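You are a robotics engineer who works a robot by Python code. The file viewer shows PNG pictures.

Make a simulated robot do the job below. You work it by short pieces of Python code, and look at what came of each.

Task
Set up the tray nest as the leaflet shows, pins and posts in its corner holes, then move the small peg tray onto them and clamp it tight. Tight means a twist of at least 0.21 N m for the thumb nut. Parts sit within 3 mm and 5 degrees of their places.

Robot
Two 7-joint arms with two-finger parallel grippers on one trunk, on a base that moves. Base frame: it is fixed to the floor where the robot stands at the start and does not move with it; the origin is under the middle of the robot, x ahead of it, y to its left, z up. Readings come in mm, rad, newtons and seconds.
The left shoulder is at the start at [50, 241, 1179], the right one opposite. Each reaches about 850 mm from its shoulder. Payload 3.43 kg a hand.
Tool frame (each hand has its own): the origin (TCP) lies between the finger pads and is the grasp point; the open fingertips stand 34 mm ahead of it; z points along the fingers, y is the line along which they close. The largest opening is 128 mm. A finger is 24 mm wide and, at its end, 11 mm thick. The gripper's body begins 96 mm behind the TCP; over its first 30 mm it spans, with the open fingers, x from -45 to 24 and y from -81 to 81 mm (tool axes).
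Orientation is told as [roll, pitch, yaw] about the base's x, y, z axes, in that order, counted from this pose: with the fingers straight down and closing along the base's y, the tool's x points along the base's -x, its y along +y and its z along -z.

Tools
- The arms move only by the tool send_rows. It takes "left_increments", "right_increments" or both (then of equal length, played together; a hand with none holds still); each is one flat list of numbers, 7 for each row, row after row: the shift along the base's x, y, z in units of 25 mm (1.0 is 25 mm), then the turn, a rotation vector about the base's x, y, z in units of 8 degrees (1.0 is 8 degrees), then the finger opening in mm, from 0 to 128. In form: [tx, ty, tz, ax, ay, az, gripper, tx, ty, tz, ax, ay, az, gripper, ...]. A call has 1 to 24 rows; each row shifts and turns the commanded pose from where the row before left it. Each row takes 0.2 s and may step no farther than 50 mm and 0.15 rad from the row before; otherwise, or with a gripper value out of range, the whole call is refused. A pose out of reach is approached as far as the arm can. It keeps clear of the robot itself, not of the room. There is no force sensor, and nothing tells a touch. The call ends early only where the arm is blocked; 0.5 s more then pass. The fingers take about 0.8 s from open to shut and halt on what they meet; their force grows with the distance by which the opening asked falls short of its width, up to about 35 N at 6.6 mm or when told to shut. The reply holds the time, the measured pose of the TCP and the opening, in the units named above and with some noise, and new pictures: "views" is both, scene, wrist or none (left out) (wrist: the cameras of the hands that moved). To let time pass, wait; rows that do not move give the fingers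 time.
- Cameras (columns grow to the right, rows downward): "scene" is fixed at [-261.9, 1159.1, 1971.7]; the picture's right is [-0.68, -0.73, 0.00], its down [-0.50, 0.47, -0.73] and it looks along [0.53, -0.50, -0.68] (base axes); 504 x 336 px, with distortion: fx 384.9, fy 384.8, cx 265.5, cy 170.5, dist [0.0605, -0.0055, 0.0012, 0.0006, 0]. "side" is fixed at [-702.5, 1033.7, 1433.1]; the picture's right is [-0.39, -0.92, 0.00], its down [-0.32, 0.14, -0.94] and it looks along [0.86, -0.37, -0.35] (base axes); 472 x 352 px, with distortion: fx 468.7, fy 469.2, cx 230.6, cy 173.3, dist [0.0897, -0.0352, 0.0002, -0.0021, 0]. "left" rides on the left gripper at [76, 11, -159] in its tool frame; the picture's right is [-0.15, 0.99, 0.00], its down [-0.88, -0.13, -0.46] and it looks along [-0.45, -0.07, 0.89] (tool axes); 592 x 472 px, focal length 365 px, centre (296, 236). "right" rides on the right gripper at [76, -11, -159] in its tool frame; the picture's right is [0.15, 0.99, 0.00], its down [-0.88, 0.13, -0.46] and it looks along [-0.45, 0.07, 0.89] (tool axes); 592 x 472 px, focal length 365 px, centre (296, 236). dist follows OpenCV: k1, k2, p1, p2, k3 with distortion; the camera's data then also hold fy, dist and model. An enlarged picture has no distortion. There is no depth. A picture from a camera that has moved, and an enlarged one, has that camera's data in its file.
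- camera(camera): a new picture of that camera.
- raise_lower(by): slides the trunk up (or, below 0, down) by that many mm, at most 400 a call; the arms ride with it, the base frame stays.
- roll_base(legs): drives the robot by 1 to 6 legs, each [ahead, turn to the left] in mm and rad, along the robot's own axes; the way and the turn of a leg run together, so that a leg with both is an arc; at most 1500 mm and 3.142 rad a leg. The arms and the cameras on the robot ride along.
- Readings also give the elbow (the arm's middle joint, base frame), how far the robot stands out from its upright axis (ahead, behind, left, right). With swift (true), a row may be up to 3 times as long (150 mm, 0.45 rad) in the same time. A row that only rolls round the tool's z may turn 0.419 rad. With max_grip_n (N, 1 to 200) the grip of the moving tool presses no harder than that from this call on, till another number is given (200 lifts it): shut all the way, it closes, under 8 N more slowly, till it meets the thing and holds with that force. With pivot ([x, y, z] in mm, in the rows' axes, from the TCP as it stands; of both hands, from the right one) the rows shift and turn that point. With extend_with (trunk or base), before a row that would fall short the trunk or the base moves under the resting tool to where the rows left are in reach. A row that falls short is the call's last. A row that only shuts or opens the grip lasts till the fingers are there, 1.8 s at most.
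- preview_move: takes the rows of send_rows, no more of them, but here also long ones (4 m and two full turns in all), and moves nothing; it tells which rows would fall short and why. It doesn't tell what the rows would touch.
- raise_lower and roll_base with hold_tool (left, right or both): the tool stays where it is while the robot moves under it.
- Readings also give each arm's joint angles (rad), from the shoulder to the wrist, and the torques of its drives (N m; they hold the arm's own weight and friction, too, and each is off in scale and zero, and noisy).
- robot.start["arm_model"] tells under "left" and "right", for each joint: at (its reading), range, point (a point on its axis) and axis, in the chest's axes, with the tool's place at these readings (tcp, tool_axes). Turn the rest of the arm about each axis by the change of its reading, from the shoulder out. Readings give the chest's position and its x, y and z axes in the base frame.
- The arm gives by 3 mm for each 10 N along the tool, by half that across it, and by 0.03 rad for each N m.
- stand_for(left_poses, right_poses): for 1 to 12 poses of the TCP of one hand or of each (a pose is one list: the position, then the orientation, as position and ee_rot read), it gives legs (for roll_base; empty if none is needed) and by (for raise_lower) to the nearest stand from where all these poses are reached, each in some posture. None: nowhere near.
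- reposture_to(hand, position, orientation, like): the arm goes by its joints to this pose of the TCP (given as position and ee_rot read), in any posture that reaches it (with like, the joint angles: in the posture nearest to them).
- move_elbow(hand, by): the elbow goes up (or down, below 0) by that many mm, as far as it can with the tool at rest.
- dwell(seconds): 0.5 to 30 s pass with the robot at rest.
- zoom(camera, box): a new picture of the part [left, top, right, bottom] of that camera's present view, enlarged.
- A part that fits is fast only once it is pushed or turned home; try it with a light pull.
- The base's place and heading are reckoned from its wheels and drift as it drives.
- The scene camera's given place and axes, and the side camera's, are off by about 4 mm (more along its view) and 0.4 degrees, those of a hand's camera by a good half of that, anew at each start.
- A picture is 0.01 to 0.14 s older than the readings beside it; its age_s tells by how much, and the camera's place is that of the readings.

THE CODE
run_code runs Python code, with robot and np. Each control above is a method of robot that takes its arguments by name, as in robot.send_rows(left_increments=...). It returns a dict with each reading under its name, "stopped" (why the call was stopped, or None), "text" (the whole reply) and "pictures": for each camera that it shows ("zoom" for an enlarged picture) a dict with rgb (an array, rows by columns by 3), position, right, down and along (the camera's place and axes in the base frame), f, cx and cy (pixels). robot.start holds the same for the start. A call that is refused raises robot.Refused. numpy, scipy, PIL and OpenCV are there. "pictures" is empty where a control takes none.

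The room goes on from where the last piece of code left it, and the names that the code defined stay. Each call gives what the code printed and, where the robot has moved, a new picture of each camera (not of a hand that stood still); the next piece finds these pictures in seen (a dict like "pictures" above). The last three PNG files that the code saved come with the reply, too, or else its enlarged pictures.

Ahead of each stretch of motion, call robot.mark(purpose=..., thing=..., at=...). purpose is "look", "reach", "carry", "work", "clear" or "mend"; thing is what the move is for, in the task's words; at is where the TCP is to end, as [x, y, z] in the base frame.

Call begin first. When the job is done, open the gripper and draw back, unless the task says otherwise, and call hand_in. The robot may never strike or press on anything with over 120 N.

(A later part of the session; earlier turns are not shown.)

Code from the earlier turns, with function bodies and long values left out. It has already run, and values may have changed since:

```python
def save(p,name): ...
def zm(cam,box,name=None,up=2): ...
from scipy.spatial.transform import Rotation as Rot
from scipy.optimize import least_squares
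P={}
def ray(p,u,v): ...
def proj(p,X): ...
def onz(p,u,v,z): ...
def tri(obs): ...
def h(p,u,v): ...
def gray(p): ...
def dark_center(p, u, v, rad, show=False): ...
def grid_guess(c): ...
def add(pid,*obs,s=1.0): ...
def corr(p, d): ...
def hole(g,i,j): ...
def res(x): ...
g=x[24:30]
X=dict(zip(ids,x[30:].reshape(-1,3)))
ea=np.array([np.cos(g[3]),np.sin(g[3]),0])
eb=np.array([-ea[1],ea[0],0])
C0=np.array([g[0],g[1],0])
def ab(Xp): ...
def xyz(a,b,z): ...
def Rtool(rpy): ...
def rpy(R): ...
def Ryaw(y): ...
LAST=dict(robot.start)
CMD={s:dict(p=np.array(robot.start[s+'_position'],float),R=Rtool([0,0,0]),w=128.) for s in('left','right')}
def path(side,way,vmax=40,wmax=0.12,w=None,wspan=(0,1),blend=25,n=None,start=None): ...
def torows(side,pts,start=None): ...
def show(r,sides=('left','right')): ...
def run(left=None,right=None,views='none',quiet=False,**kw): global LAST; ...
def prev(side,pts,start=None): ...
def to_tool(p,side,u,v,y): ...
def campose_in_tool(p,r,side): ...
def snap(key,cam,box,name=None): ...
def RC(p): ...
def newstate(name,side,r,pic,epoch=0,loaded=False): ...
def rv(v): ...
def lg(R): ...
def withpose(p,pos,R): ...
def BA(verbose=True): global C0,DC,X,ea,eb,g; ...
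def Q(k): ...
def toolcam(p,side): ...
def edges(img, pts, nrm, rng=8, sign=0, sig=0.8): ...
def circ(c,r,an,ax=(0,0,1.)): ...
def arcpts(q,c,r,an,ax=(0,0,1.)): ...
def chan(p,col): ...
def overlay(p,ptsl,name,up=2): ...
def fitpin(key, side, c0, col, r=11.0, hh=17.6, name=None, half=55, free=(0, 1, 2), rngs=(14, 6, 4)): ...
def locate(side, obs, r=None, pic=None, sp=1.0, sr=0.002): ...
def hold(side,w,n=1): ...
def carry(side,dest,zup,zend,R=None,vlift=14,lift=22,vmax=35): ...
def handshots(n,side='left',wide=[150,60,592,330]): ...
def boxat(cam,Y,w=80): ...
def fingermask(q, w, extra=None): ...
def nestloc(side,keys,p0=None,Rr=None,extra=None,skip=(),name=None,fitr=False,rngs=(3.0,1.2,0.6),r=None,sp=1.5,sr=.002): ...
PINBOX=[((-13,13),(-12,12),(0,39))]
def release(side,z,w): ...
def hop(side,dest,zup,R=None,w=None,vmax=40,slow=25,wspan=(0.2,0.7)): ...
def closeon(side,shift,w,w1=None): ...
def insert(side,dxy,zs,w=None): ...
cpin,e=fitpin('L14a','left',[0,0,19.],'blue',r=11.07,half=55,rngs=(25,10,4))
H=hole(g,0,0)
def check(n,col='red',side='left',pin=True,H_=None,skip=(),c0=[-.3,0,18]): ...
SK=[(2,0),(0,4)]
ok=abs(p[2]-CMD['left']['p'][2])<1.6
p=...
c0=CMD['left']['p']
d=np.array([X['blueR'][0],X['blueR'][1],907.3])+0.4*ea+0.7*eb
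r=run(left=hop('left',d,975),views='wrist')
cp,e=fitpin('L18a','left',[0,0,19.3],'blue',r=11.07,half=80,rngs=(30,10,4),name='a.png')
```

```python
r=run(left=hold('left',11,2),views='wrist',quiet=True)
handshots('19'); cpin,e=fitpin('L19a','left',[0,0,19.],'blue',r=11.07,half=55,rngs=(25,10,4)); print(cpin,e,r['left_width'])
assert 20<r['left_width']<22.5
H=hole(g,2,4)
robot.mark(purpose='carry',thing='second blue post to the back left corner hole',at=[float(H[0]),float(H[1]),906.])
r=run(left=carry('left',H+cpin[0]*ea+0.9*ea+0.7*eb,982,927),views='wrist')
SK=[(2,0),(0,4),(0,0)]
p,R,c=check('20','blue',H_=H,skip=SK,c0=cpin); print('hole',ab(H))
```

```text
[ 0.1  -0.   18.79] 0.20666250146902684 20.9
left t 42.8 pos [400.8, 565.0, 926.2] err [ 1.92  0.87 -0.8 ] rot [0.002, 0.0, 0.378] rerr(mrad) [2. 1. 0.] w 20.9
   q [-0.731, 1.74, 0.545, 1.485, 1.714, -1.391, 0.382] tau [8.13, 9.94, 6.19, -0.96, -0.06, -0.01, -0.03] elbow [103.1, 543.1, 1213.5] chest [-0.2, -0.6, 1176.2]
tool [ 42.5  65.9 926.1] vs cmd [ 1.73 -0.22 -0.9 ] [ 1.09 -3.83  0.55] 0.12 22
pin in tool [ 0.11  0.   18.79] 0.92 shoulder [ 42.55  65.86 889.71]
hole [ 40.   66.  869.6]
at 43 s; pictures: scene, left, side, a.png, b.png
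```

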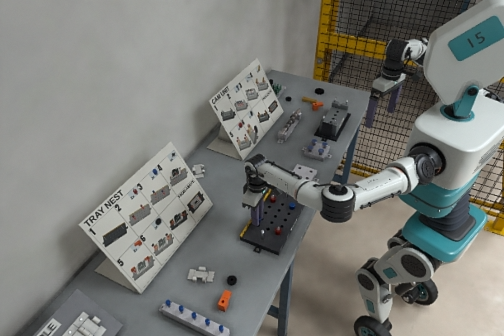

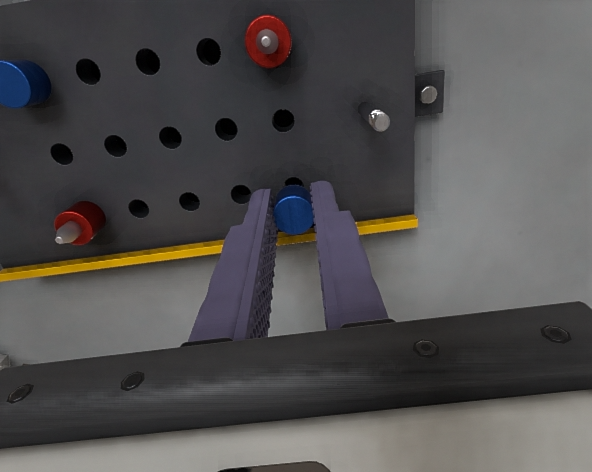

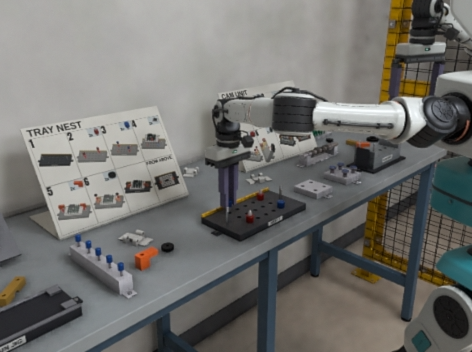

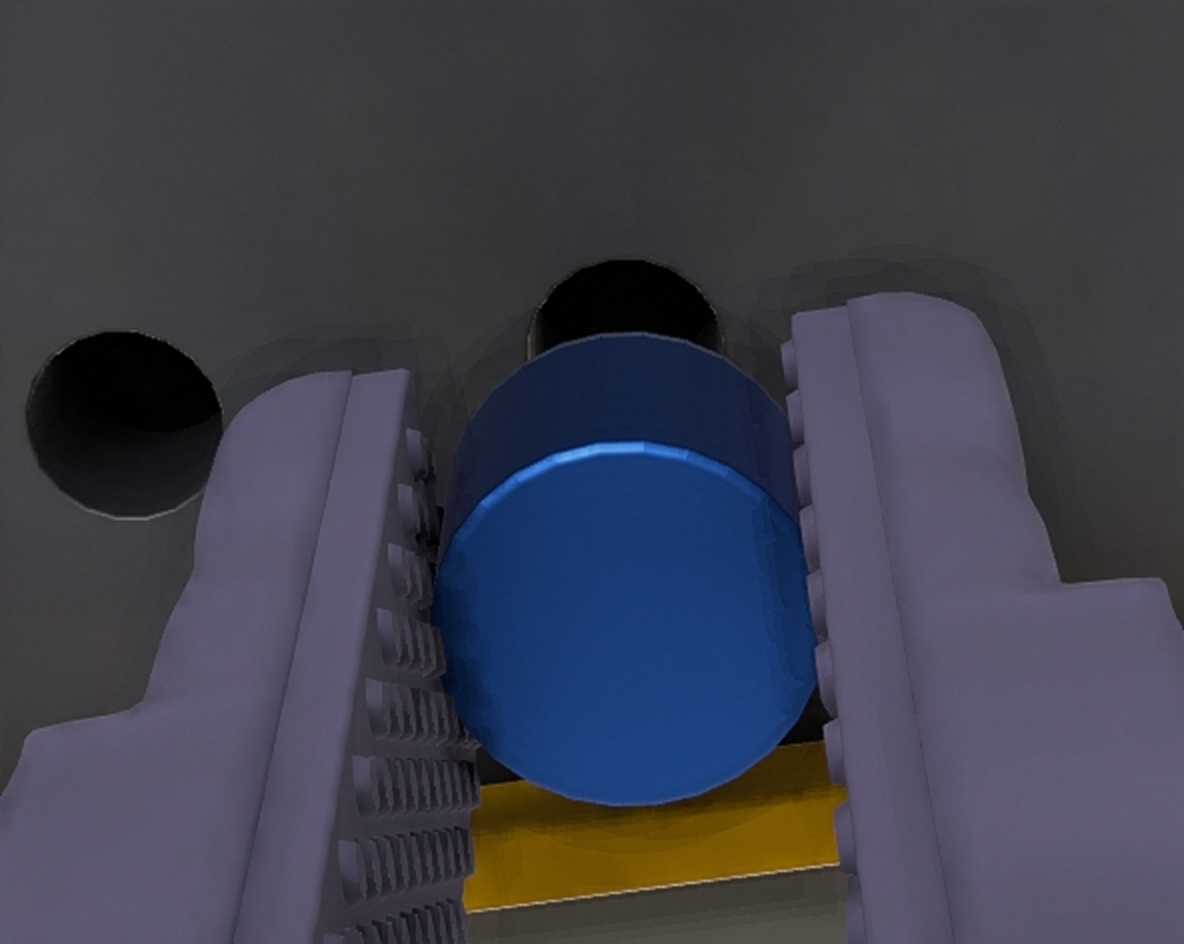

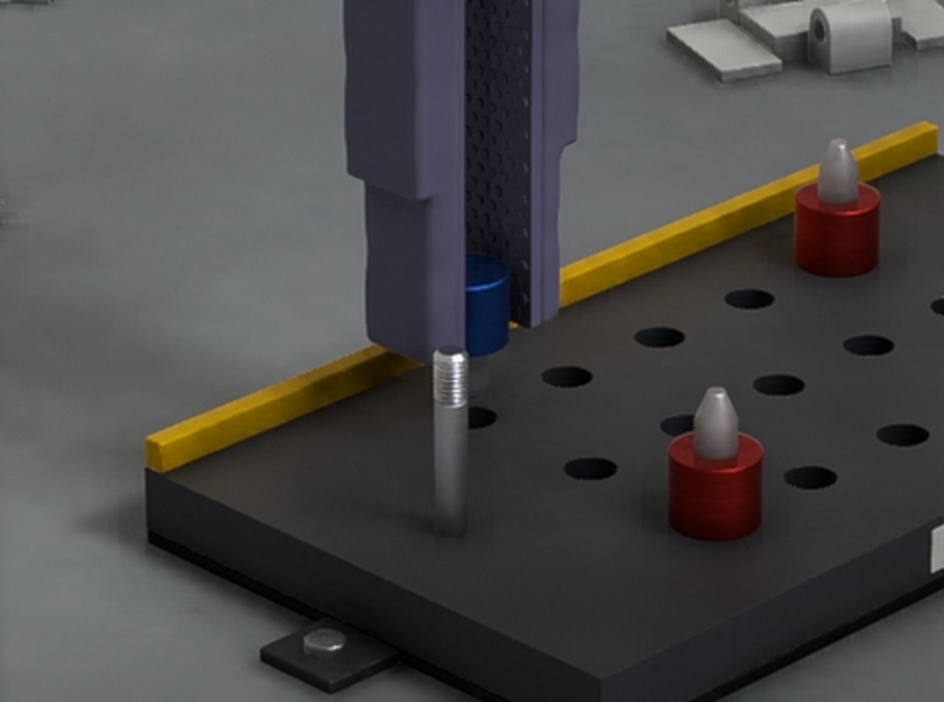

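```python
r=run(left=insert('left',-2.0*ea+0.1*eb,[925.5,923.5,922]),views='wrist')
p,R,c=check('21','blue',H_=H,skip=SK,c0=cpin)
err=H-(p+R@(c+[0,0,31])); err[2]=0; print('err',err)
if np.linalg.norm(err)<1.3:
    robot.mark(purpose='work',thing='press the second blue post home',at=[float(H[0]),float(H[1]),906.])
    r=run(left=insert('left',err*0.8,[920.5,918,915.5,912.5,908.5,905,902.5]),views='wrist')
    p,R,c=check('22','blue',H_=H,skip=SK,c0=cpin)
```

```text
left t 43.7 pos [397.0, 565.2, 921.2] err [ 0.02  1.71 -0.8 ] rot [0.002, 0.0, 0.378] rerr(mrad) [2. 1. 0.] w 20.9
   q [-0.73, 1.728, 0.539, 1.497, 1.702, -1.386, 0.387] tau [7.56, 10.14, 6.32, -1.13, -0.04, -0.12, -0.03] elbow [101.6, 546.2, 1209.9] chest [-0.1, -0.6, 1176.2]
tool [ 39.6  66.2 921.6] vs cmd [ 0.8  -0.33 -0.42] [ 1.08 -4.8   0.38] 0.14 22
pin in tool [ 0.1  -0.   18.79] 0.75 shoulder [ 39.68  66.18 885.19]
err [ 0.28 -0.06  0.  ]
left t 45.3 pos [396.4, 562.4, 905.8] err [-0.8  -1.04  3.3 ] rot [0.002, -0.005, 0.379] rerr(mrad) [ 4. -4.  1.] w 20.9
   q [-0.766, 1.738, 0.522, 1.494, 1.712, -1.326, 0.386] tau [3.92, 8.09, 3.17, -0.54, 0.54, 0.24, -0.11] elbow [103.7, 545.2, 1214.1] chest [-1.0, 0.2, 1177.2]
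tool [ 39.8  65.6 906.3] vs cmd [ 0.98 -0.83  3.78] [ 2.39 -8.38  0.26] 0.14 21
pin in tool [ 0.12  0.   18.79] 0.87 shoulder [ 39.98  65.53 869.89]
at 45 s; pictures: scene, left, side, a.png, b.png
```

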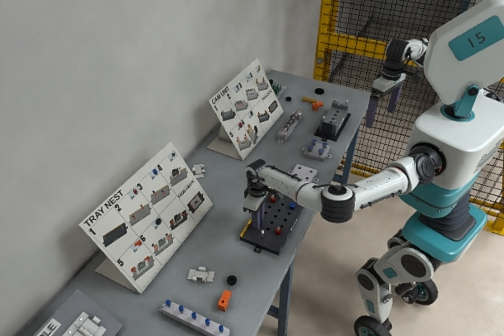

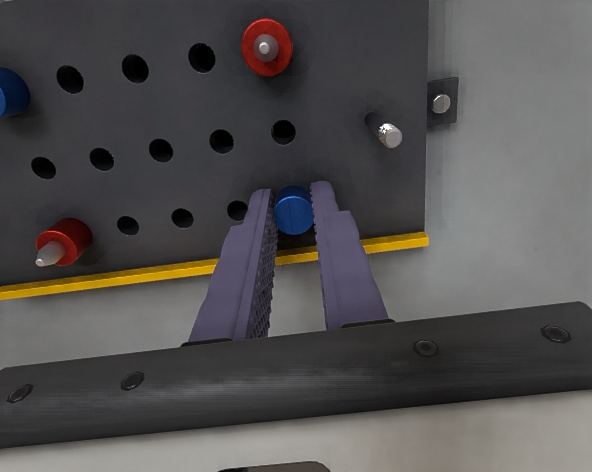

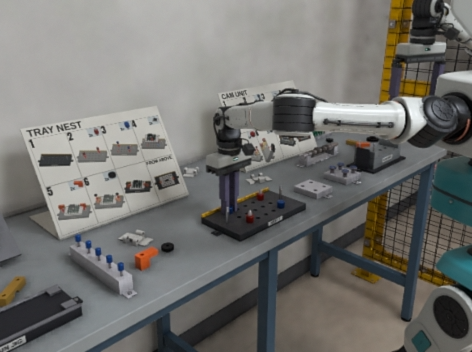

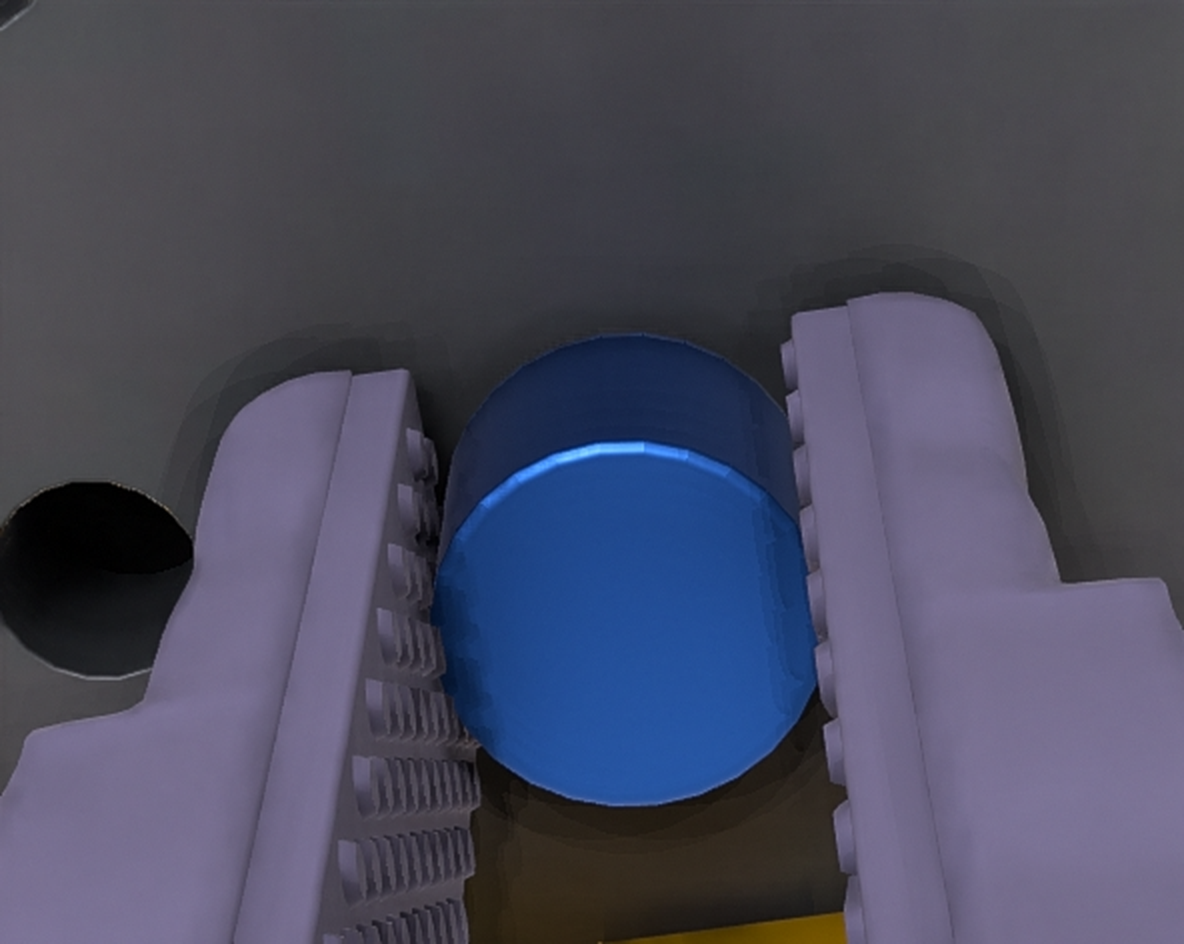

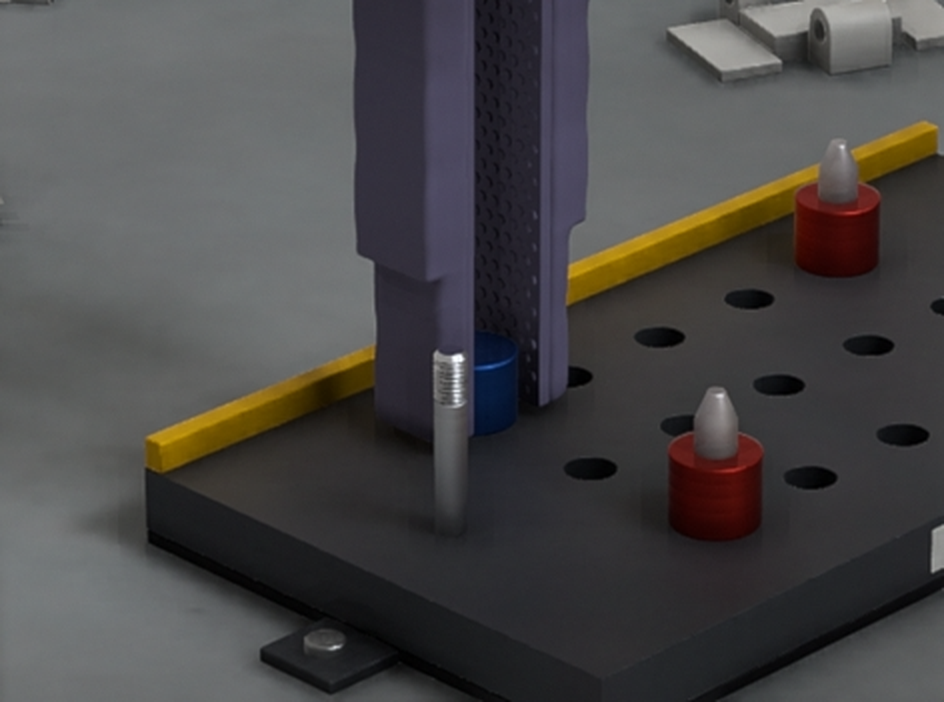

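```python
P['St2']=zm('scene',[262,72,346,128],'a.png')
P['Sc2']=zm('scene',[285,90,369,146],'b.png')
P['Dc2']=zm('side',[330,120,409,179],'c.png')
```

```text
at 45 s; pictures: a.png, b.png, c.png
```

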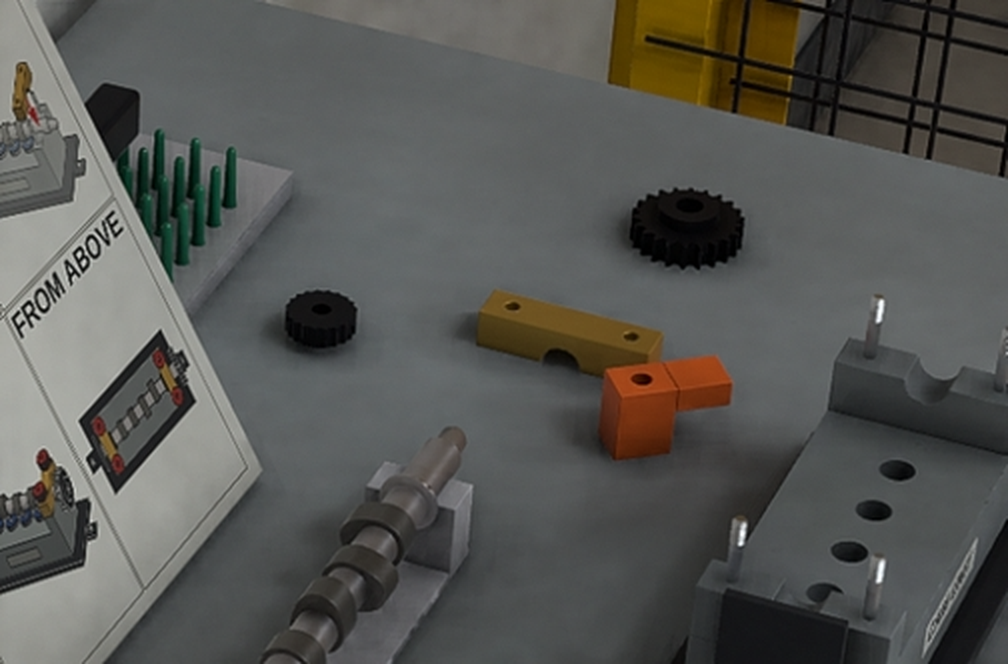

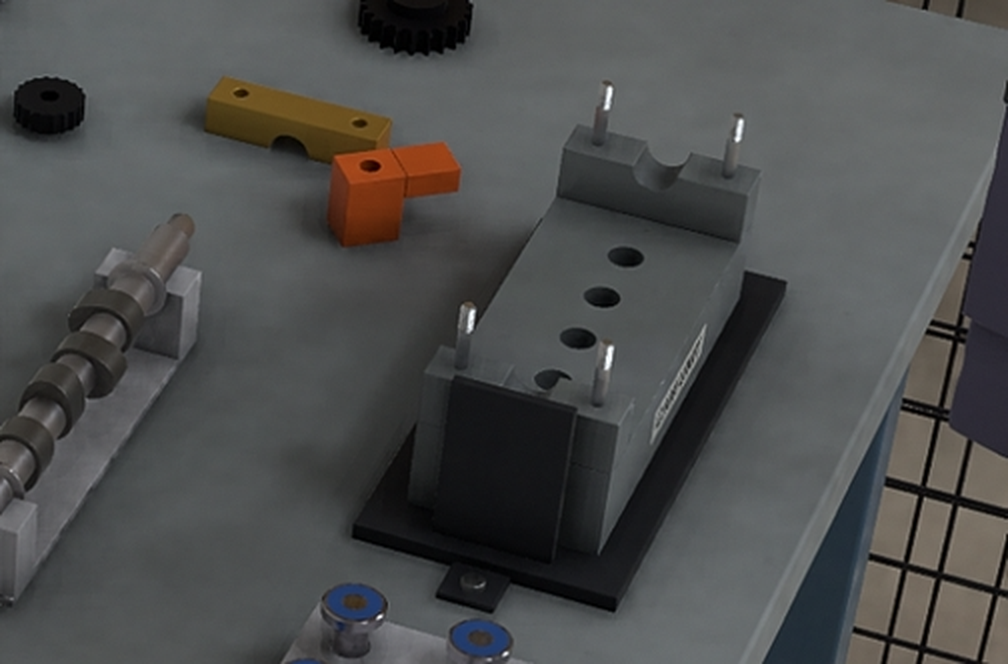

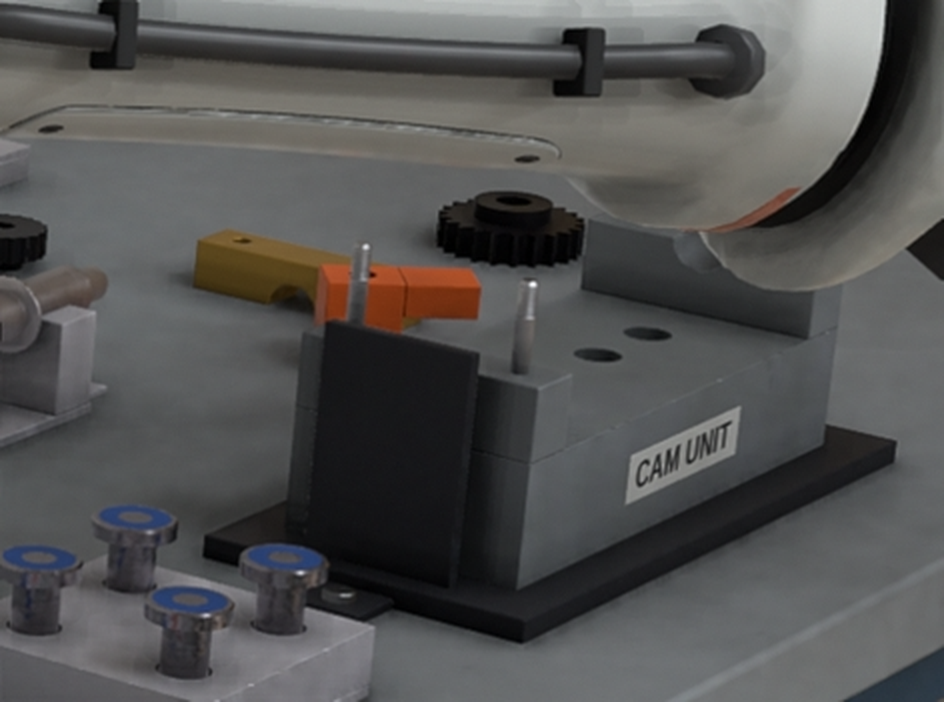

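```python
def T2(*o):
    Y,e=tri([h(Q(k),u,v) for k,u,v in o]); return ab(Y),e
def Z(k,u,v,z): return ab(onz(Q(k),u/2,v/2,z))
print('clampR hole',T2(('St2',641,379),('Dc2',368,272)))
print('clampR top corners',[Z('St2',u,v,883) for u,v in((605,369),(618,398),(731,383),(717,356),(664,362),(677,390))])
print('clampR nose corner',T2(('St2',731,383),('Dc2',480,288)))
print('clampL top corners',[Z('Sl',u,v,883) for u,v in((642,417),(695,437),(747,329),(701,311),(671,364),(721,384))])
print('cap',[Z('St2',u,v,868) for u,v in((478,313),(496,290),(662,331))])
print('cam studs',T2(('Sc2',468,304),('Dc2',362,244)),T2(('Sc2',607,342),('Dc2',529,280)),Z('Sc2',607,83,950),Z('Sc2',738,115,950))
print('cam base',[Z('Sc2',u,v,856) for u,v in((353,526),(615,599),(787,282))])
print('nutR',T2(('St2',321,309),('Dt',410,362)))
print('tray corner',T2(('St2',293,172),('Dt',437,284)),'handle',T2(('St2',139,91),('Dt',241,134)),Z('St2',105,84,925))
print('bench edge',Z('Sc2',757,655,850),Z('Sc2',1000,140,850))
print('leg feet',Z('Srob',405,234,0),Z('Drob',742,603,0),Z('Drob',471,473,0),Z('Srob',215,660,20))
print('mid leg',T2(('Drob',330,400),('Srob',238,452)))
print('fence foot',Z('Srob',900,305,0),Z('Drob',625,468,0))
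print('left knee',T2(('Srob',487,490),('Drob',700,790)))
print('hip',tri([h(Q('Srob'),636,437),h(Q('Drob'),873,590)]),'badge',tri([h(Q('Srob'),562,460),h(Q('Drob'),785,665)]))
print('waist screw',tri([h(Q('Srob'),647,229),h(Q('Drob'),877,245)]))
for k,u,v,z in(('Drob',818,250,930),('Drob',834,440,720),('Srob',590,210,930),('Srob',603,330,720),('Srob',487,490,350),('Srob',455,470,380),('Srob',497,655,110),('Srob',665,522,110)): print(k,onz(Q(k),u/2,v/2,z))
print('leaflet2',T2(('Sfar',135,57),('Dp',140,-75)),Z('Sfar',135,57,1080))
print('robot',ab([0,0,0]))
P['Sleaf']=zm('scene',[190,40,340,175],'a.png'); P['Dleaf2']=zm('side',[200,60,350,185],'b.png')
```

```text
clampR hole (array([ 115.2, -760.4,  882.4]), [1.0, 1.0])
clampR top corners [array([ 132.1, -758.8,  883. ]), array([ 119.3, -740.1,  883. ]), array([  79.5, -772.2,  883. ]), array([  91.8, -789.6,  883. ]), array([ 110.9, -775.1,  883. ]), array([  98.6, -757. ,  883. ])]
clampR nose corner (array([  80. , -774.6,  881.6]), [0.2, 0.2])
clampL top corners [array([ 13.4, 396.1, 883. ]), array([ -9.3, 394.5, 883. ]), array([ -5.3, 345.8, 883. ]), array([ 15.1, 346.8, 883. ]), array([ 14.4, 371.9, 883. ]), array([ -7.5, 370.9, 883. ])]
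cap [array([ 205.1, -798.8,  868. ]), array([ 204.7, -820. ,  868. ]), array([ 126.5, -820.8,  868. ])]
cam studs (array([  19.5, -584.6,  949.5]), [0.2, 0.2]) (array([ -37.4, -582.8,  950.4]), [0.0, 0.0]) [  18.8 -760.3  950. ] [ -37.  -760.5  950. ]
cam base [array([  45.1, -550.8,  856. ]), array([ -63.6, -551.5,  856. ]), array([ -64. , -792.2,  856. ])]
nutR (array([ 271.6, -777.6,  863.8]), [0.0, 0.0])
tray corner (array([ 329.7, -883.2,  861.7]), [0.0, 0.0]) handle (array([ 381.1, -818.9,  924.1]), [0.2, 0.2]) [ 396.7 -816.6  925. ]
bench edge [-122.5 -549.6  850. ] [-117.6 -950.8  850. ]
leg feet [ -72.6 -993.2    0. ] [ -76.3 -996.2    0. ] [  443.2 -1001.1     0. ] [-73.6  30.3  20. ]
mid leg (array([-140.9,  143.9,  840.6]), [27.2, 27.2])
fence foot [-1036.6 -1240.1     0. ] [  254.  -1213.3     0. ]
left knee (array([-375.7, -204.1,  376. ]), [7.4, 7.4])
hip (array([-49.  , 186.89, 725.52]), [0.3, 0.3]) badge (array([ 17.5 , 190.68, 603.81]), [0.1, 0.1])
waist screw (array([ 40.48, 141.84, 977.63]), [0.5, 0.5])
Drob [130.92 103.11 930.  ]
Drob [138.35  35.65 720.  ]
Srob [115.79 115.77 930.  ]
Srob [ 64.99  74.22 720.  ]
Srob [115.83 134.19 350.  ]
Srob [160.02 160.38 380.  ]
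Srob [ -5.92 202.02 110.  ]
Srob [ -63.04 -183.36  110.  ]
leaflet2 (array([ 527.6, -913.2,  969.1]), [7.6, 7.6]) [ 428.8 -727.1 1080. ]
robot [-537.6 -311.     0. ]
at 45 s; pictures: a.png, b.png
```

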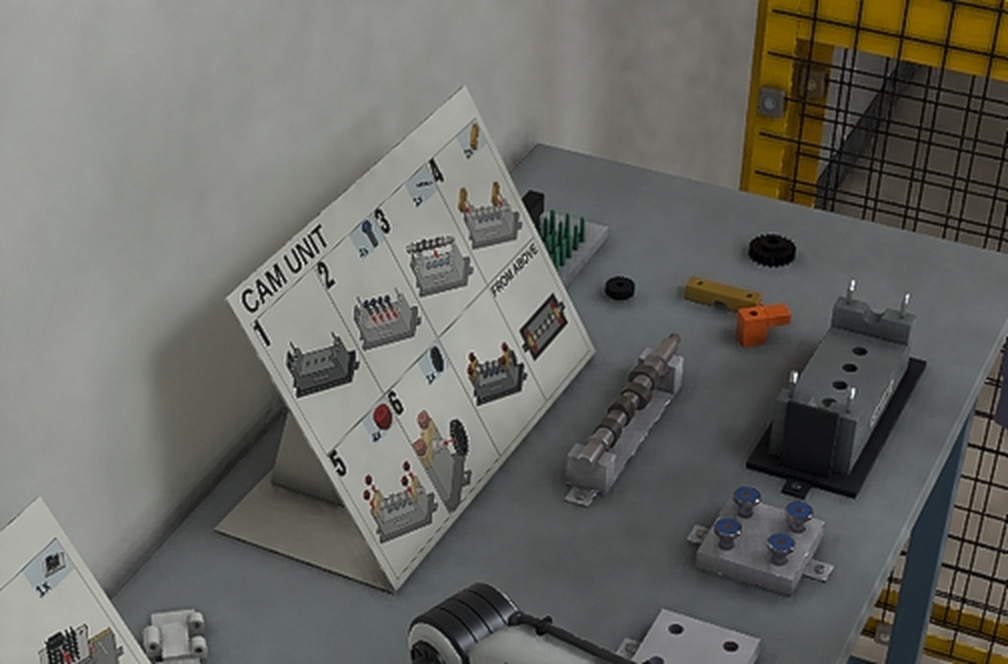

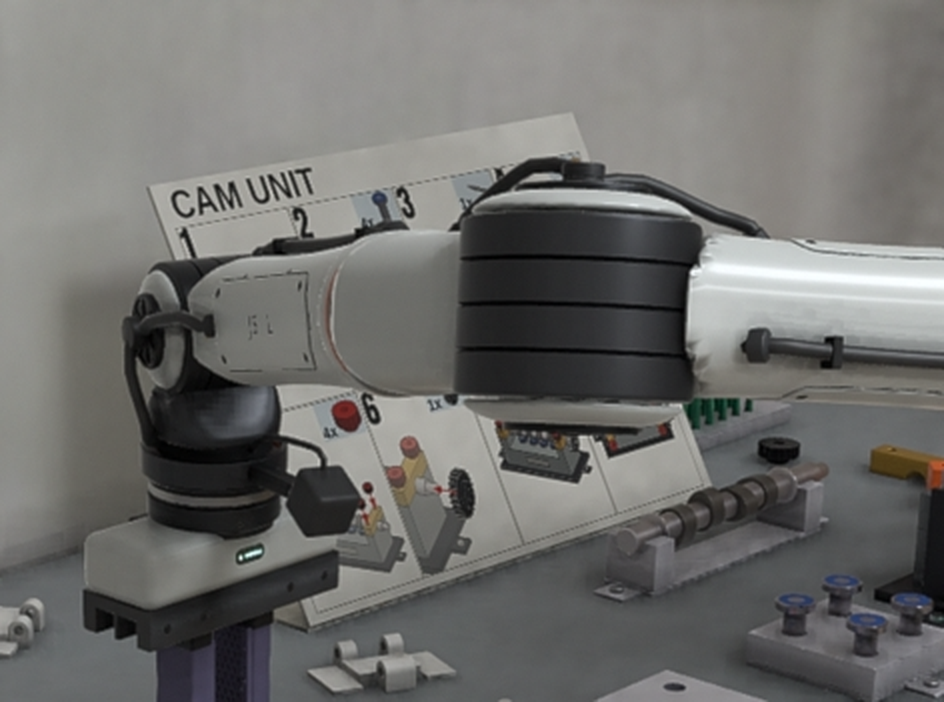

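```python
YB=g[3]
print('leaflet2 TR',T2(('Sleaf',464,86),('Dleaf2',573,113)),'TL',T2(('Sleaf',227,298),('Dleaf2',148,186)),'BL',T2(('Sleaf',397,591),('Dleaf2',308,628)))
def Rz(a): return Rot.from_euler('z',a).as_matrix()
def vis(stand,a,b,z,yawb):
    S=xyz(stand[0],stand[1],0); hd=YB+np.radians(stand[2])
    return Rz(-hd)@(xyz(a,b,z)-S), Ryaw(YB+np.radians(yawb)-hd)
def prevway(side,way,sub=3):
    p,R=CMD[side]['p'],CMD[side]['R']; pts=[]
    for q,Rq in way:
        for f in np.arange(1,sub+1)/sub: pts.append((p+(q-p)*f,rv(lg(Rq@R.T)*f)@R,CMD[side]['w']))
        p,R=q,Rq
    return robot.preview_move(**{side+'_increments':torows(side,pts)})['text']
for stand in[(-345,-430,55),(-350,-450,60),(-350,-430,45)]:
    for yb in(0,90):
        way=[vis(stand,*w,yb) for w in[(150,-600,1150),(388,-800,1050),(388,-800,933),(388,-800,1060),(180,-760,1060),(160,-450,1060),(0,0,1030),(0,0,968)]]
        print(stand,yb,prevway('right',way))
```

```text
leaflet2 TR (array([ 402.2, -669.6, 1112.9]), [1.0, 1.0]) TL (array([ 411.8, -245.5, 1114.9]), [0.3, 0.3]) BL (array([ 262.5, -241.2,  854.5]), [1.3, 1.3])
(-345, -430, 55) 0 right hand would fall short: row 2, 3, 4, 5, 6, 7, 8, 9, 10, 11, 12, 13, 14, 15, 16, 17, 18 (row 2: joint 1, 6 at its end (1 is at the shoulder); short by 12.0 mm and 0.017 rad; another posture of the arm reaches the last pose; with extend_with the robot looks for a place from which the rows are in reach)
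(-345, -430, 55) 90 right hand would fall short: row 2, 3, 4, 5, 6, 7, 8, 9, 10, 11, 12, 13, 14, 15, 16, 17, 18, 19 (row 2: joint 1, 6 at its end (1 is at the shoulder); short by 12.0 mm and 0.017 rad; another posture of the arm reaches the last pose; with extend_with the robot looks for a place from which the rows are in reach)
(-350, -450, 60) 0 right hand would fall short: row 2, 3, 4, 5, 6, 7, 8, 9, 10, 11, 12, 13, 14, 15, 16, 17, 18, 19 (row 2: joint 1, 6 at its end (1 is at the shoulder); short by 22.0 mm and 0.035 rad; another posture of the arm reaches the last pose; with extend_with the robot looks for a place from which the rows are in reach)
(-350, -450, 60) 90 right hand would fall short: row 2, 3, 4, 5, 6, 7, 8, 9, 10, 11, 12, 13, 14, 15, 16, 17, 18, 19 (row 2: joint 1, 6 at its end (1 is at the shoulder); short by 22.0 mm and 0.017 rad; another posture of the arm reaches the last pose; with extend_with the robot looks for a place from which the rows are in reach)
(-350, -430, 45) 0 right hand would fall short: row 3, 4, 5, 6, 7, 8, 9, 10, 11, 12, 13, 14, 15, 16, 17, 18 (row 3: joint 1, 6 at its end (1 is at the shoulder); short by 134.0 mm and 0.192 rad; another posture of the arm reaches the last pose; with extend_with the robot looks for a place from which the rows are in reach)
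(-350, -430, 45) 90 right hand would fall short: row 3, 4, 5, 6, 7, 8, 9, 10, 11, 12, 13, 14, 15, 16, 17, 18, 19, 21, 22, 23 (row 3: joint 1, 6 at its end (1 is at the shoulder); short by 134.0 mm and 0.192 rad; another posture of the arm reaches the last pose; with extend_with the robot looks for a place from which the rows are in reach)
at 45 s; pictures: scene, side
```

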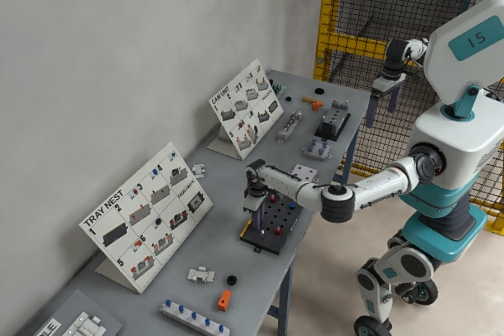

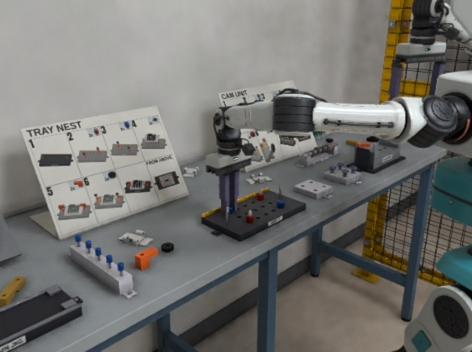

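```python
AM=robot.start['arm_model']
def fk(side,q,full=False):
    m=AM[side]; R=np.eye(3); t=np.zeros(3); pts=[];axs=[]
    for k in range(7):
        pk=R@np.array(m['point'][k])+t; ak=R@np.array(m['axis'][k]); ak/=np.linalg.norm(ak); pts.append(pk); axs.append(ak)
        Rk=rv(ak*(q[k]-m['at'][k])); R=Rk@R; t=Rk@(t-pk)+pk
    p=R@np.array(m['tcp'])+t; Rt=R@np.array(m['tool_axes']).T
    return (p,Rt,np.array(pts),np.array(axs)) if full else (p,Rt)
def jac(side,q):
    p,Rt,pts,axs=fk(side,q,True); return p,Rt,np.r_[np.cross(axs,p-pts).T,axs.T],pts
def ik(side,p,R,q0,it=40,lim=True):
    q=np.array(q0,float); rg=np.array(AM[side]['range'])
    for _ in range(it):
        pp,Rt,J,pts=jac(side,q); U,_,Vt=np.linalg.svd(Rt); e=np.r_[(p-pp)/300,lg(R@(U@Vt).T)]; J=J.copy(); J[:3]/=300
        if np.linalg.norm(e)<1e-4: return q,True
        dq=J.T@np.linalg.solve(J@J.T+1e-4*np.eye(6),e); q+=dq*min(1,.4/np.abs(dq).max())
        if lim: q=np.clip(q,rg[:,0],rg[:,1])
    return q,False
def sols(side,p,R,n=40,zc=1179):
    rg=np.array(AM[side]['range']); rs=np.random.RandomState(0); out=[]
    for _ in range(n):
        q,ok=ik(side,p-[0,0,zc],R,rs.uniform(rg[:,0],rg[:,1]))
        if ok: out.append(np.r_[q,fk(side,q,True)[2][3]+[0,0,zc],np.min(np.minimum(q-rg[:,0],rg[:,1]-q))])
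    return np.array(sorted(out,key=lambda v:-v[-1]))
print(fk('left',LAST['left_joint angles'])[0]+LAST['chest position'],LAST['left_position'])
stand=(-345,-430,55)
for w in[(388,-800,933),(388,-800,1060),(160,-600,1060),(0,0,968)]:
    p,R=vis(stand,*w,0); s=sols('right',p,R,40); print(w,p,len(s)); print(s[:5])
```

```text
[397.78 563.49 905.2 ] [396.4, 562.4, 905.8]
(388, -800, 933) [ 117.35 -812.66  933.  ] 22
[[   2.09    1.08    1.76    0.82    0.93    1.29    2.32  163.38 -524.03 1239.52    0.68]
 [   1.79    1.06    1.68    0.82    1.29    1.43    2.25  181.77 -521.27 1205.57    0.58]
 [   1.75    1.06    1.67    0.82   -1.8    -1.45   -0.9   183.28 -520.98 1200.61    0.56]
 [   2.42    1.12    1.83    0.82    0.53    1.19    2.44  132.92 -528.07 1264.68    0.55]
 [   1.6     1.05    1.62    0.82   -1.63   -1.53   -0.91  186.47 -520.27 1181.41    0.48]]
(388, -800, 1060) [ 117.35 -812.66 1060.  ] 17
[[   2.37    1.01    1.4     0.69    0.91    1.56    2.37  151.19 -514.03 1287.77    0.45]
 [   2.32    1.01    1.37    0.69   -2.16   -1.58   -0.79  154.97 -514.64 1282.55    0.43]
 [  -0.6     2.14   -1.63    0.69    0.65    1.49    2.43  135.   -512.64 1303.94    0.42]
 [   2.21    1.03    1.29    0.69    1.16    1.64    2.32  162.28 -516.64 1268.63    0.37]
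 [   2.55    1.      1.52    0.69   -2.51   -1.49   -0.7   133.39 -512.55 1305.2     0.35]]
(160, -600, 1060) [ 150.4  -511.18 1060.  ] 12
[[   2.41   -0.02    1.56    2.21    0.83    1.14    2.08  258.18 -254.32 1409.21    0.31]
 [   2.07    0.02    1.37    2.21    1.06    1.43    1.87  320.71 -265.62 1329.43    0.31]
 [   1.74    0.11    1.2     2.21   -1.92   -1.75   -1.42  350.59 -294.77 1236.34    0.26]
 [   1.42    2.29   -1.07    2.21   -1.25    1.82   -2.21 -138.54 -485.13 1217.28    0.19]
 [   2.79    0.01    1.77    2.21    0.44    0.9     2.46  159.43 -265.27 1468.75    0.17]]
(0, 0, 968) [550.12 -35.97 968.  ] 9
[[   1.71    0.14   -1.74    1.1    -1.38    1.51   -1.24  357.02 -265.92 1219.53    0.5 ]
 [   1.55    0.15   -1.45    1.1     1.5    -1.67    1.91  359.59 -266.89 1175.89    0.34]
 [   1.54    0.15   -1.42    1.1    -1.66    1.68   -1.24  359.57 -266.37 1172.02    0.32]
 [   1.36    0.09   -1.09    1.1     1.15   -1.87    1.86  355.43 -250.3  1122.93    0.14]
 [   1.31    0.06   -0.99    1.1     1.05   -1.92    1.83  352.87 -242.47 1109.85    0.08]]
at 45 s; pictures: none, as the robot has not moved
```

```python
def prevway(side,way,n=24,start=None):
    p,R=CMD[side]['p'],CMD[side]['R']; pts=[(q,Rq,CMD[side]['w']) for q,Rq in way]
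    try: t=robot.preview_move(**{side+'_increments':torows(side,pts)})['text']
    except robot.Refused as e: t='REF '+str(e)
    return t.replace('with extend_with the robot looks for a place from which the rows are in reach','')
for stand in[(-345,-430,55),(-345,-460,50)]:
    for yb in(0,90):
        for z1 in(1030,1080):
            first=[(np.array([420,-100,z1]),Ryaw(np.radians((yb-stand[2])*.5)))]
            way=first+[vis(stand,*w,yb) for w in[(200,-400,z1),(260,-650,z1),(300,-780,z1),(388,-800,1000),(388,-800,933),(388,-800,1040),(220,-770,1050),(200,-450,1050),(0,0,1020),(0,0,968)]]
            print(stand,yb,z1,prevway('right',way))
```

```text
(-345, -430, 55) 0 1030 right hand would fall short: row 5, 6, 7, 8 (row 5: joint 7 at its end (1 is at the shoulder); short by 72.0 mm and 0.0 rad; another posture of the arm reaches the last pose; )
(-345, -430, 55) 0 1080 right hand would fall short: row 5, 6, 7, 8 (row 5: joint 7 at its end (1 is at the shoulder); short by 100.0 mm and 0.0 rad; another posture of the arm reaches the last pose; )
(-345, -430, 55) 90 1030 right hand would fall short: row 2, 3, 4, 5, 6, 7, 8, 9, 10 (row 2: joint 7 at its end (1 is at the shoulder); short by 54.0 mm and 0.035 rad; another posture of the arm reaches the last pose; )
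(-345, -430, 55) 90 1080 right hand would fall short: row 2, 3, 4, 5, 6, 7, 8, 9, 10, 11 (row 2: joint 6, 7 at its end (1 is at the shoulder); short by 47.0 mm and 0.052 rad; another posture of the arm reaches the last pose; )
(-345, -460, 50) 0 1030 right hand would fall short: row 5, 6, 7 (row 5: joint 7 at its end (1 is at the shoulder); short by 19.0 mm and 0.0 rad; another posture of the arm reaches the last pose; )
(-345, -460, 50) 0 1080 right hand would fall short: row 5, 6, 7 (row 5: joint 7 at its end (1 is at the shoulder); short by 27.0 mm and 0.0 rad; another posture of the arm reaches the last pose; )
(-345, -460, 50) 90 1030 right hand would fall short: row 2, 3, 4, 5, 6, 7, 8, 9, 10, 11 (row 2: joint 7 at its end (1 is at the shoulder); short by 42.0 mm and 0.052 rad; another posture of the arm reaches the last pose; )
(-345, -460, 50) 90 1080 right hand would fall short: row 2, 3, 4, 5, 6, 7, 8, 9, 10, 11 (row 2: joint 6, 7 at its end (1 is at the shoulder); short by 37.0 mm and 0.052 rad; another posture of the arm reaches the last pose; )
at 45 s; pictures: scene, side
```

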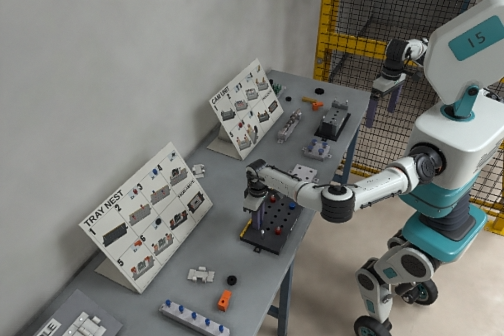

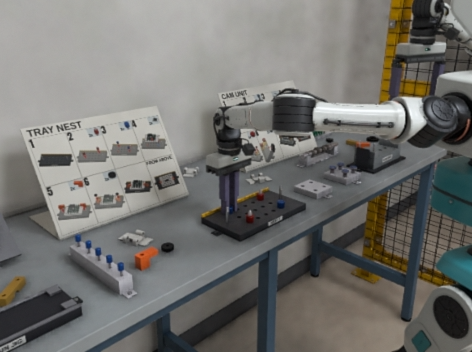

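```python
for stand in[(-345,-430,55),(-345,-450,52),(-340,-470,50)]:
    yb=-90; z1=1060
    first=[(np.array([420,-100,z1]),Ryaw(np.radians((yb-stand[2])*.4)))]
    way=first+[vis(stand,*w,yb) for w in[(200,-500,z1),(260,-780,z1),(388,-800,1010),(388,-800,933),(388,-800,1040),(220,-770,1050),(200,-450,1050),(0,0,1020),(0,0,968),(0,0,1030)]]
    print(stand,prevway('right',way))
    for name,yp,ys in(('A',-141,90-360),('B',39-360,-90)):
        # clampR nose points along bench angle 219 deg; on the right stud it must point to +90
        w2=way+[vis(stand,130,-400,1030,-110),vis(stand,115,-760,1000,yp),vis(stand,115,-760,895,yp),vis(stand,115,-760,1030,yp),vis(stand,130,-400,1030,(yp+ys)/2),vis(stand,0,-112,980,ys),vis(stand,0,-112,915,ys)]
        print('   clamp',name,prevway('right',w2))
print('wall',Z('Drob',400,465,60),Z('Drob',400,490,0),Z('Drob',560,405,0),Z('Drob',200,610,0))
```

```text
(-345, -430, 55) every row is in reach
   clamp A REF row 17 goes too far
   clamp B REF row 17 goes too far
(-345, -450, 52) every row is in reach
   clamp A REF row 17 goes too far
   clamp B REF row 17 goes too far
(-340, -470, 50) every row is in reach
   clamp A REF row 18 goes too far
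   clamp B REF row 18 goes too far
wall [ 493.9 -854.1   60. ] [ 500.4 -866.6    0. ] [  462.1 -1326.1     0. ] [ 514.5 -382.     0. ]
at 45 s; pictures: scene, side
```

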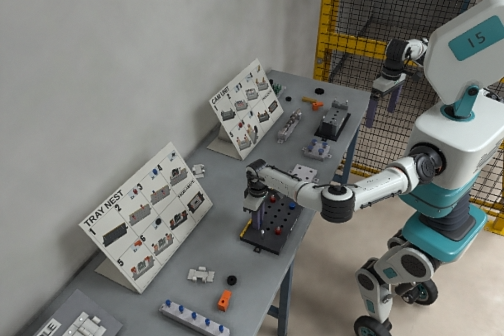

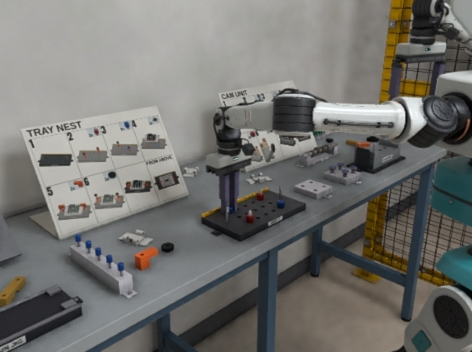

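```python
q=P['L11']
for u,v in((0,92),(300,41),(540,0)): print('edge',ab(onz(q,u,v,850)))
P['Ship']=zm('scene',[370,160,504,300],'a.png'); P['Dhip']=zm('side',[390,130,472,330],'b.png')
print(LAST['stands out'])
```

```text
edge [-119.6  -99.9  850. ]
edge [-120.5   81.9  850. ]
edge [-121.3  213.7  850. ]
[445.0, 280.0, 632.0, 302.0]
at 45 s; pictures: a.png, b.png
```

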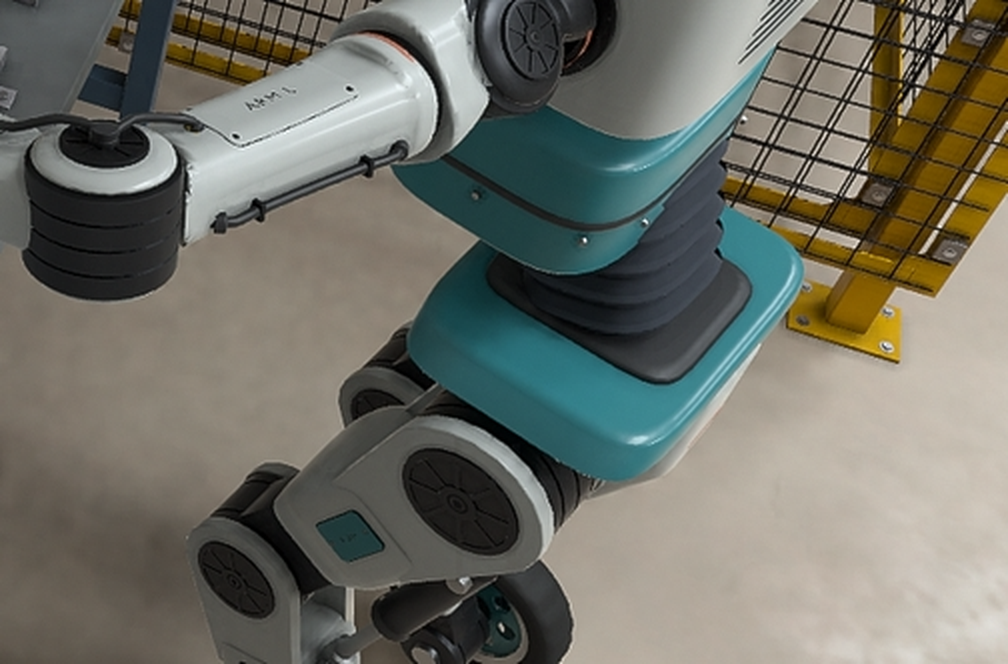

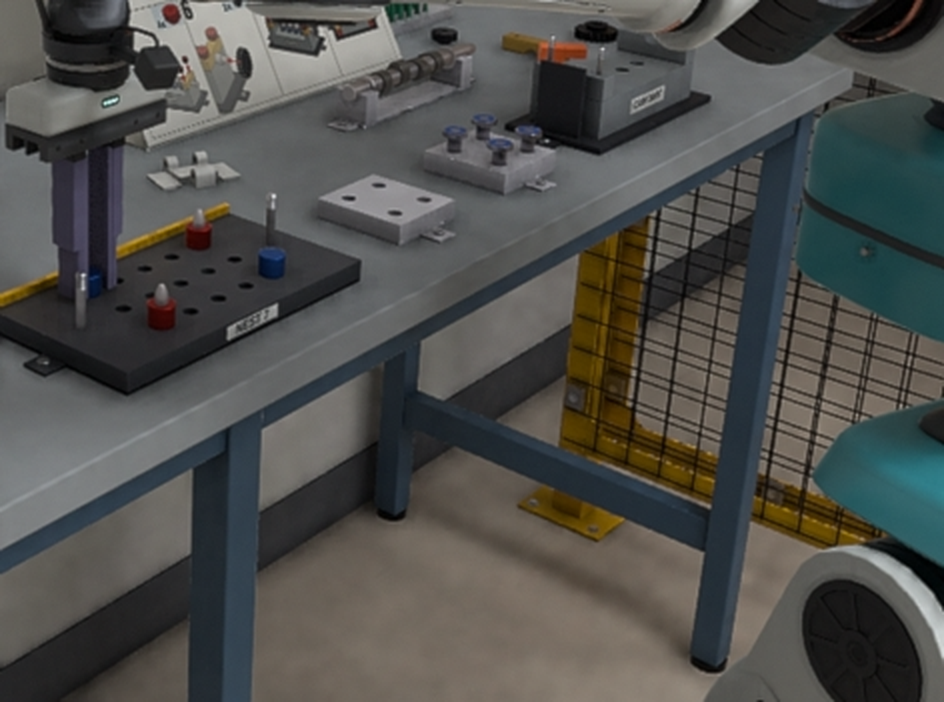

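```python
print('hip front-left',tri([h(Q('Ship'),408,355),h(Q('Dhip'),815,480)]))
print('hip top front-left',tri([h(Q('Ship'),432,315),h(Q('Dhip'),846,432)]))
print('waist front-left',tri([h(Q('Ship'),393,172),h(Q('Dhip'),799,258)]))
for z in(790,810,830,850):
    print(z,[onz(Q('Ship'),u/2,v/2,z).round()[:2] for u,v in((408,355),(625,478),(803,275),(480,242))])
print([onz(Q('Ship'),u/2,v/2,z).round() for u,v,z in((188,540,400),(188,540,430),(340,400,400),(340,400,430))])
```

```text
hip front-left (array([ 37.71, 156.63, 802.22]), [1.3, 1.3])
hip top front-left (array([ 37.47, 135.99, 835.91]), [2.4, 2.4])
waist front-left (array([106.62, 130.21, 941.39]), [1.9, 1.9])
790 [array([ 41., 148.]), array([-135.,  128.]), array([-138., -168.]), array([66., -2.])]
810 [array([ 36., 165.]), array([-137.,  146.]), array([-140., -146.]), array([60., 18.])]
830 [array([ 31., 182.]), array([-139.,  163.]), array([-143., -123.]), array([55., 37.])]
850 [array([ 26., 199.]), array([-142.,  180.]), array([-145., -101.]), array([49., 57.])]
[array([164., 168., 400.]), array([156., 187., 430.]), array([158., -83., 400.]), array([150., -59., 430.])]
at 45 s; pictures: none, as the robot has not moved
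```

```python
c0=CMD['left']['p'].copy(); park=np.array([310,360,1070.])
robot.mark(purpose='clear',thing='second blue post',at=[float(v) for v in park])
r=run(left=release('left',907,38),quiet=True)
c0=CMD['left']['p'].copy()
pl=path('left',[(c0+[0,0,80],None),(park,None)],w=45,wspan=(.4,.9),blend=30); print(prev('left',pl))
r=run(left=pl)
def simlegs(pose,legs):
    x,y,hd=pose
    for d,t in legs:
        ch=d if abs(t)<1e-9 else 2*d/t*np.sin(t/2)
        x+=ch*np.cos(hd+t/2); y+=ch*np.sin(hd+t/2); hd+=t
    return np.array([x,y,hd])
pose=r['robot x, y, heading']; S=xyz(-348,-445,0); hd=YB+np.radians(53)
s=least_squares(lambda v: simlegs(pose,[(60,v[0]),(v[1],0)])[:2]-S[:2],[-.25,170]).x
legs=[[60.,float(s[0])],[float(s[1]),0.],[0.,float(hd-pose[2]-s[0])]]; print(pose,legs,simlegs(pose,legs),S,hd)
snap('Dchk','side',boxat('side',hole(g,1,2)+[0,0,15]),'a.png');
```

```text
every row is in reach
left t 48.8 pos [309.3, 360.0, 1069.7] err [-0.7  0.  -0.3] rot [0.003, -0.005, 0.382] rerr(mrad) [ 5. -4.  4.] w 44.8
   q [-0.408, 1.712, 0.815, 2.208, 1.916, -1.81, 1.141] tau [4.9, 8.57, 5.01, -2.49, 0.16, 0.01, -0.1] elbow [85.1, 545.3, 1227.3] chest [-0.4, -0.3, 1179.6]
[1.1, 1.1, -0.002] [[60.0, -0.2780405334197539], [171.96332761231776, 0.0], [0.0, 1.5820454095170908]] [225.58 -54.84   1.3 ] [225.58 -54.84   0.  ] 1.3020048760973368
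at 49 s; pictures: scene, left, side, a.png
```

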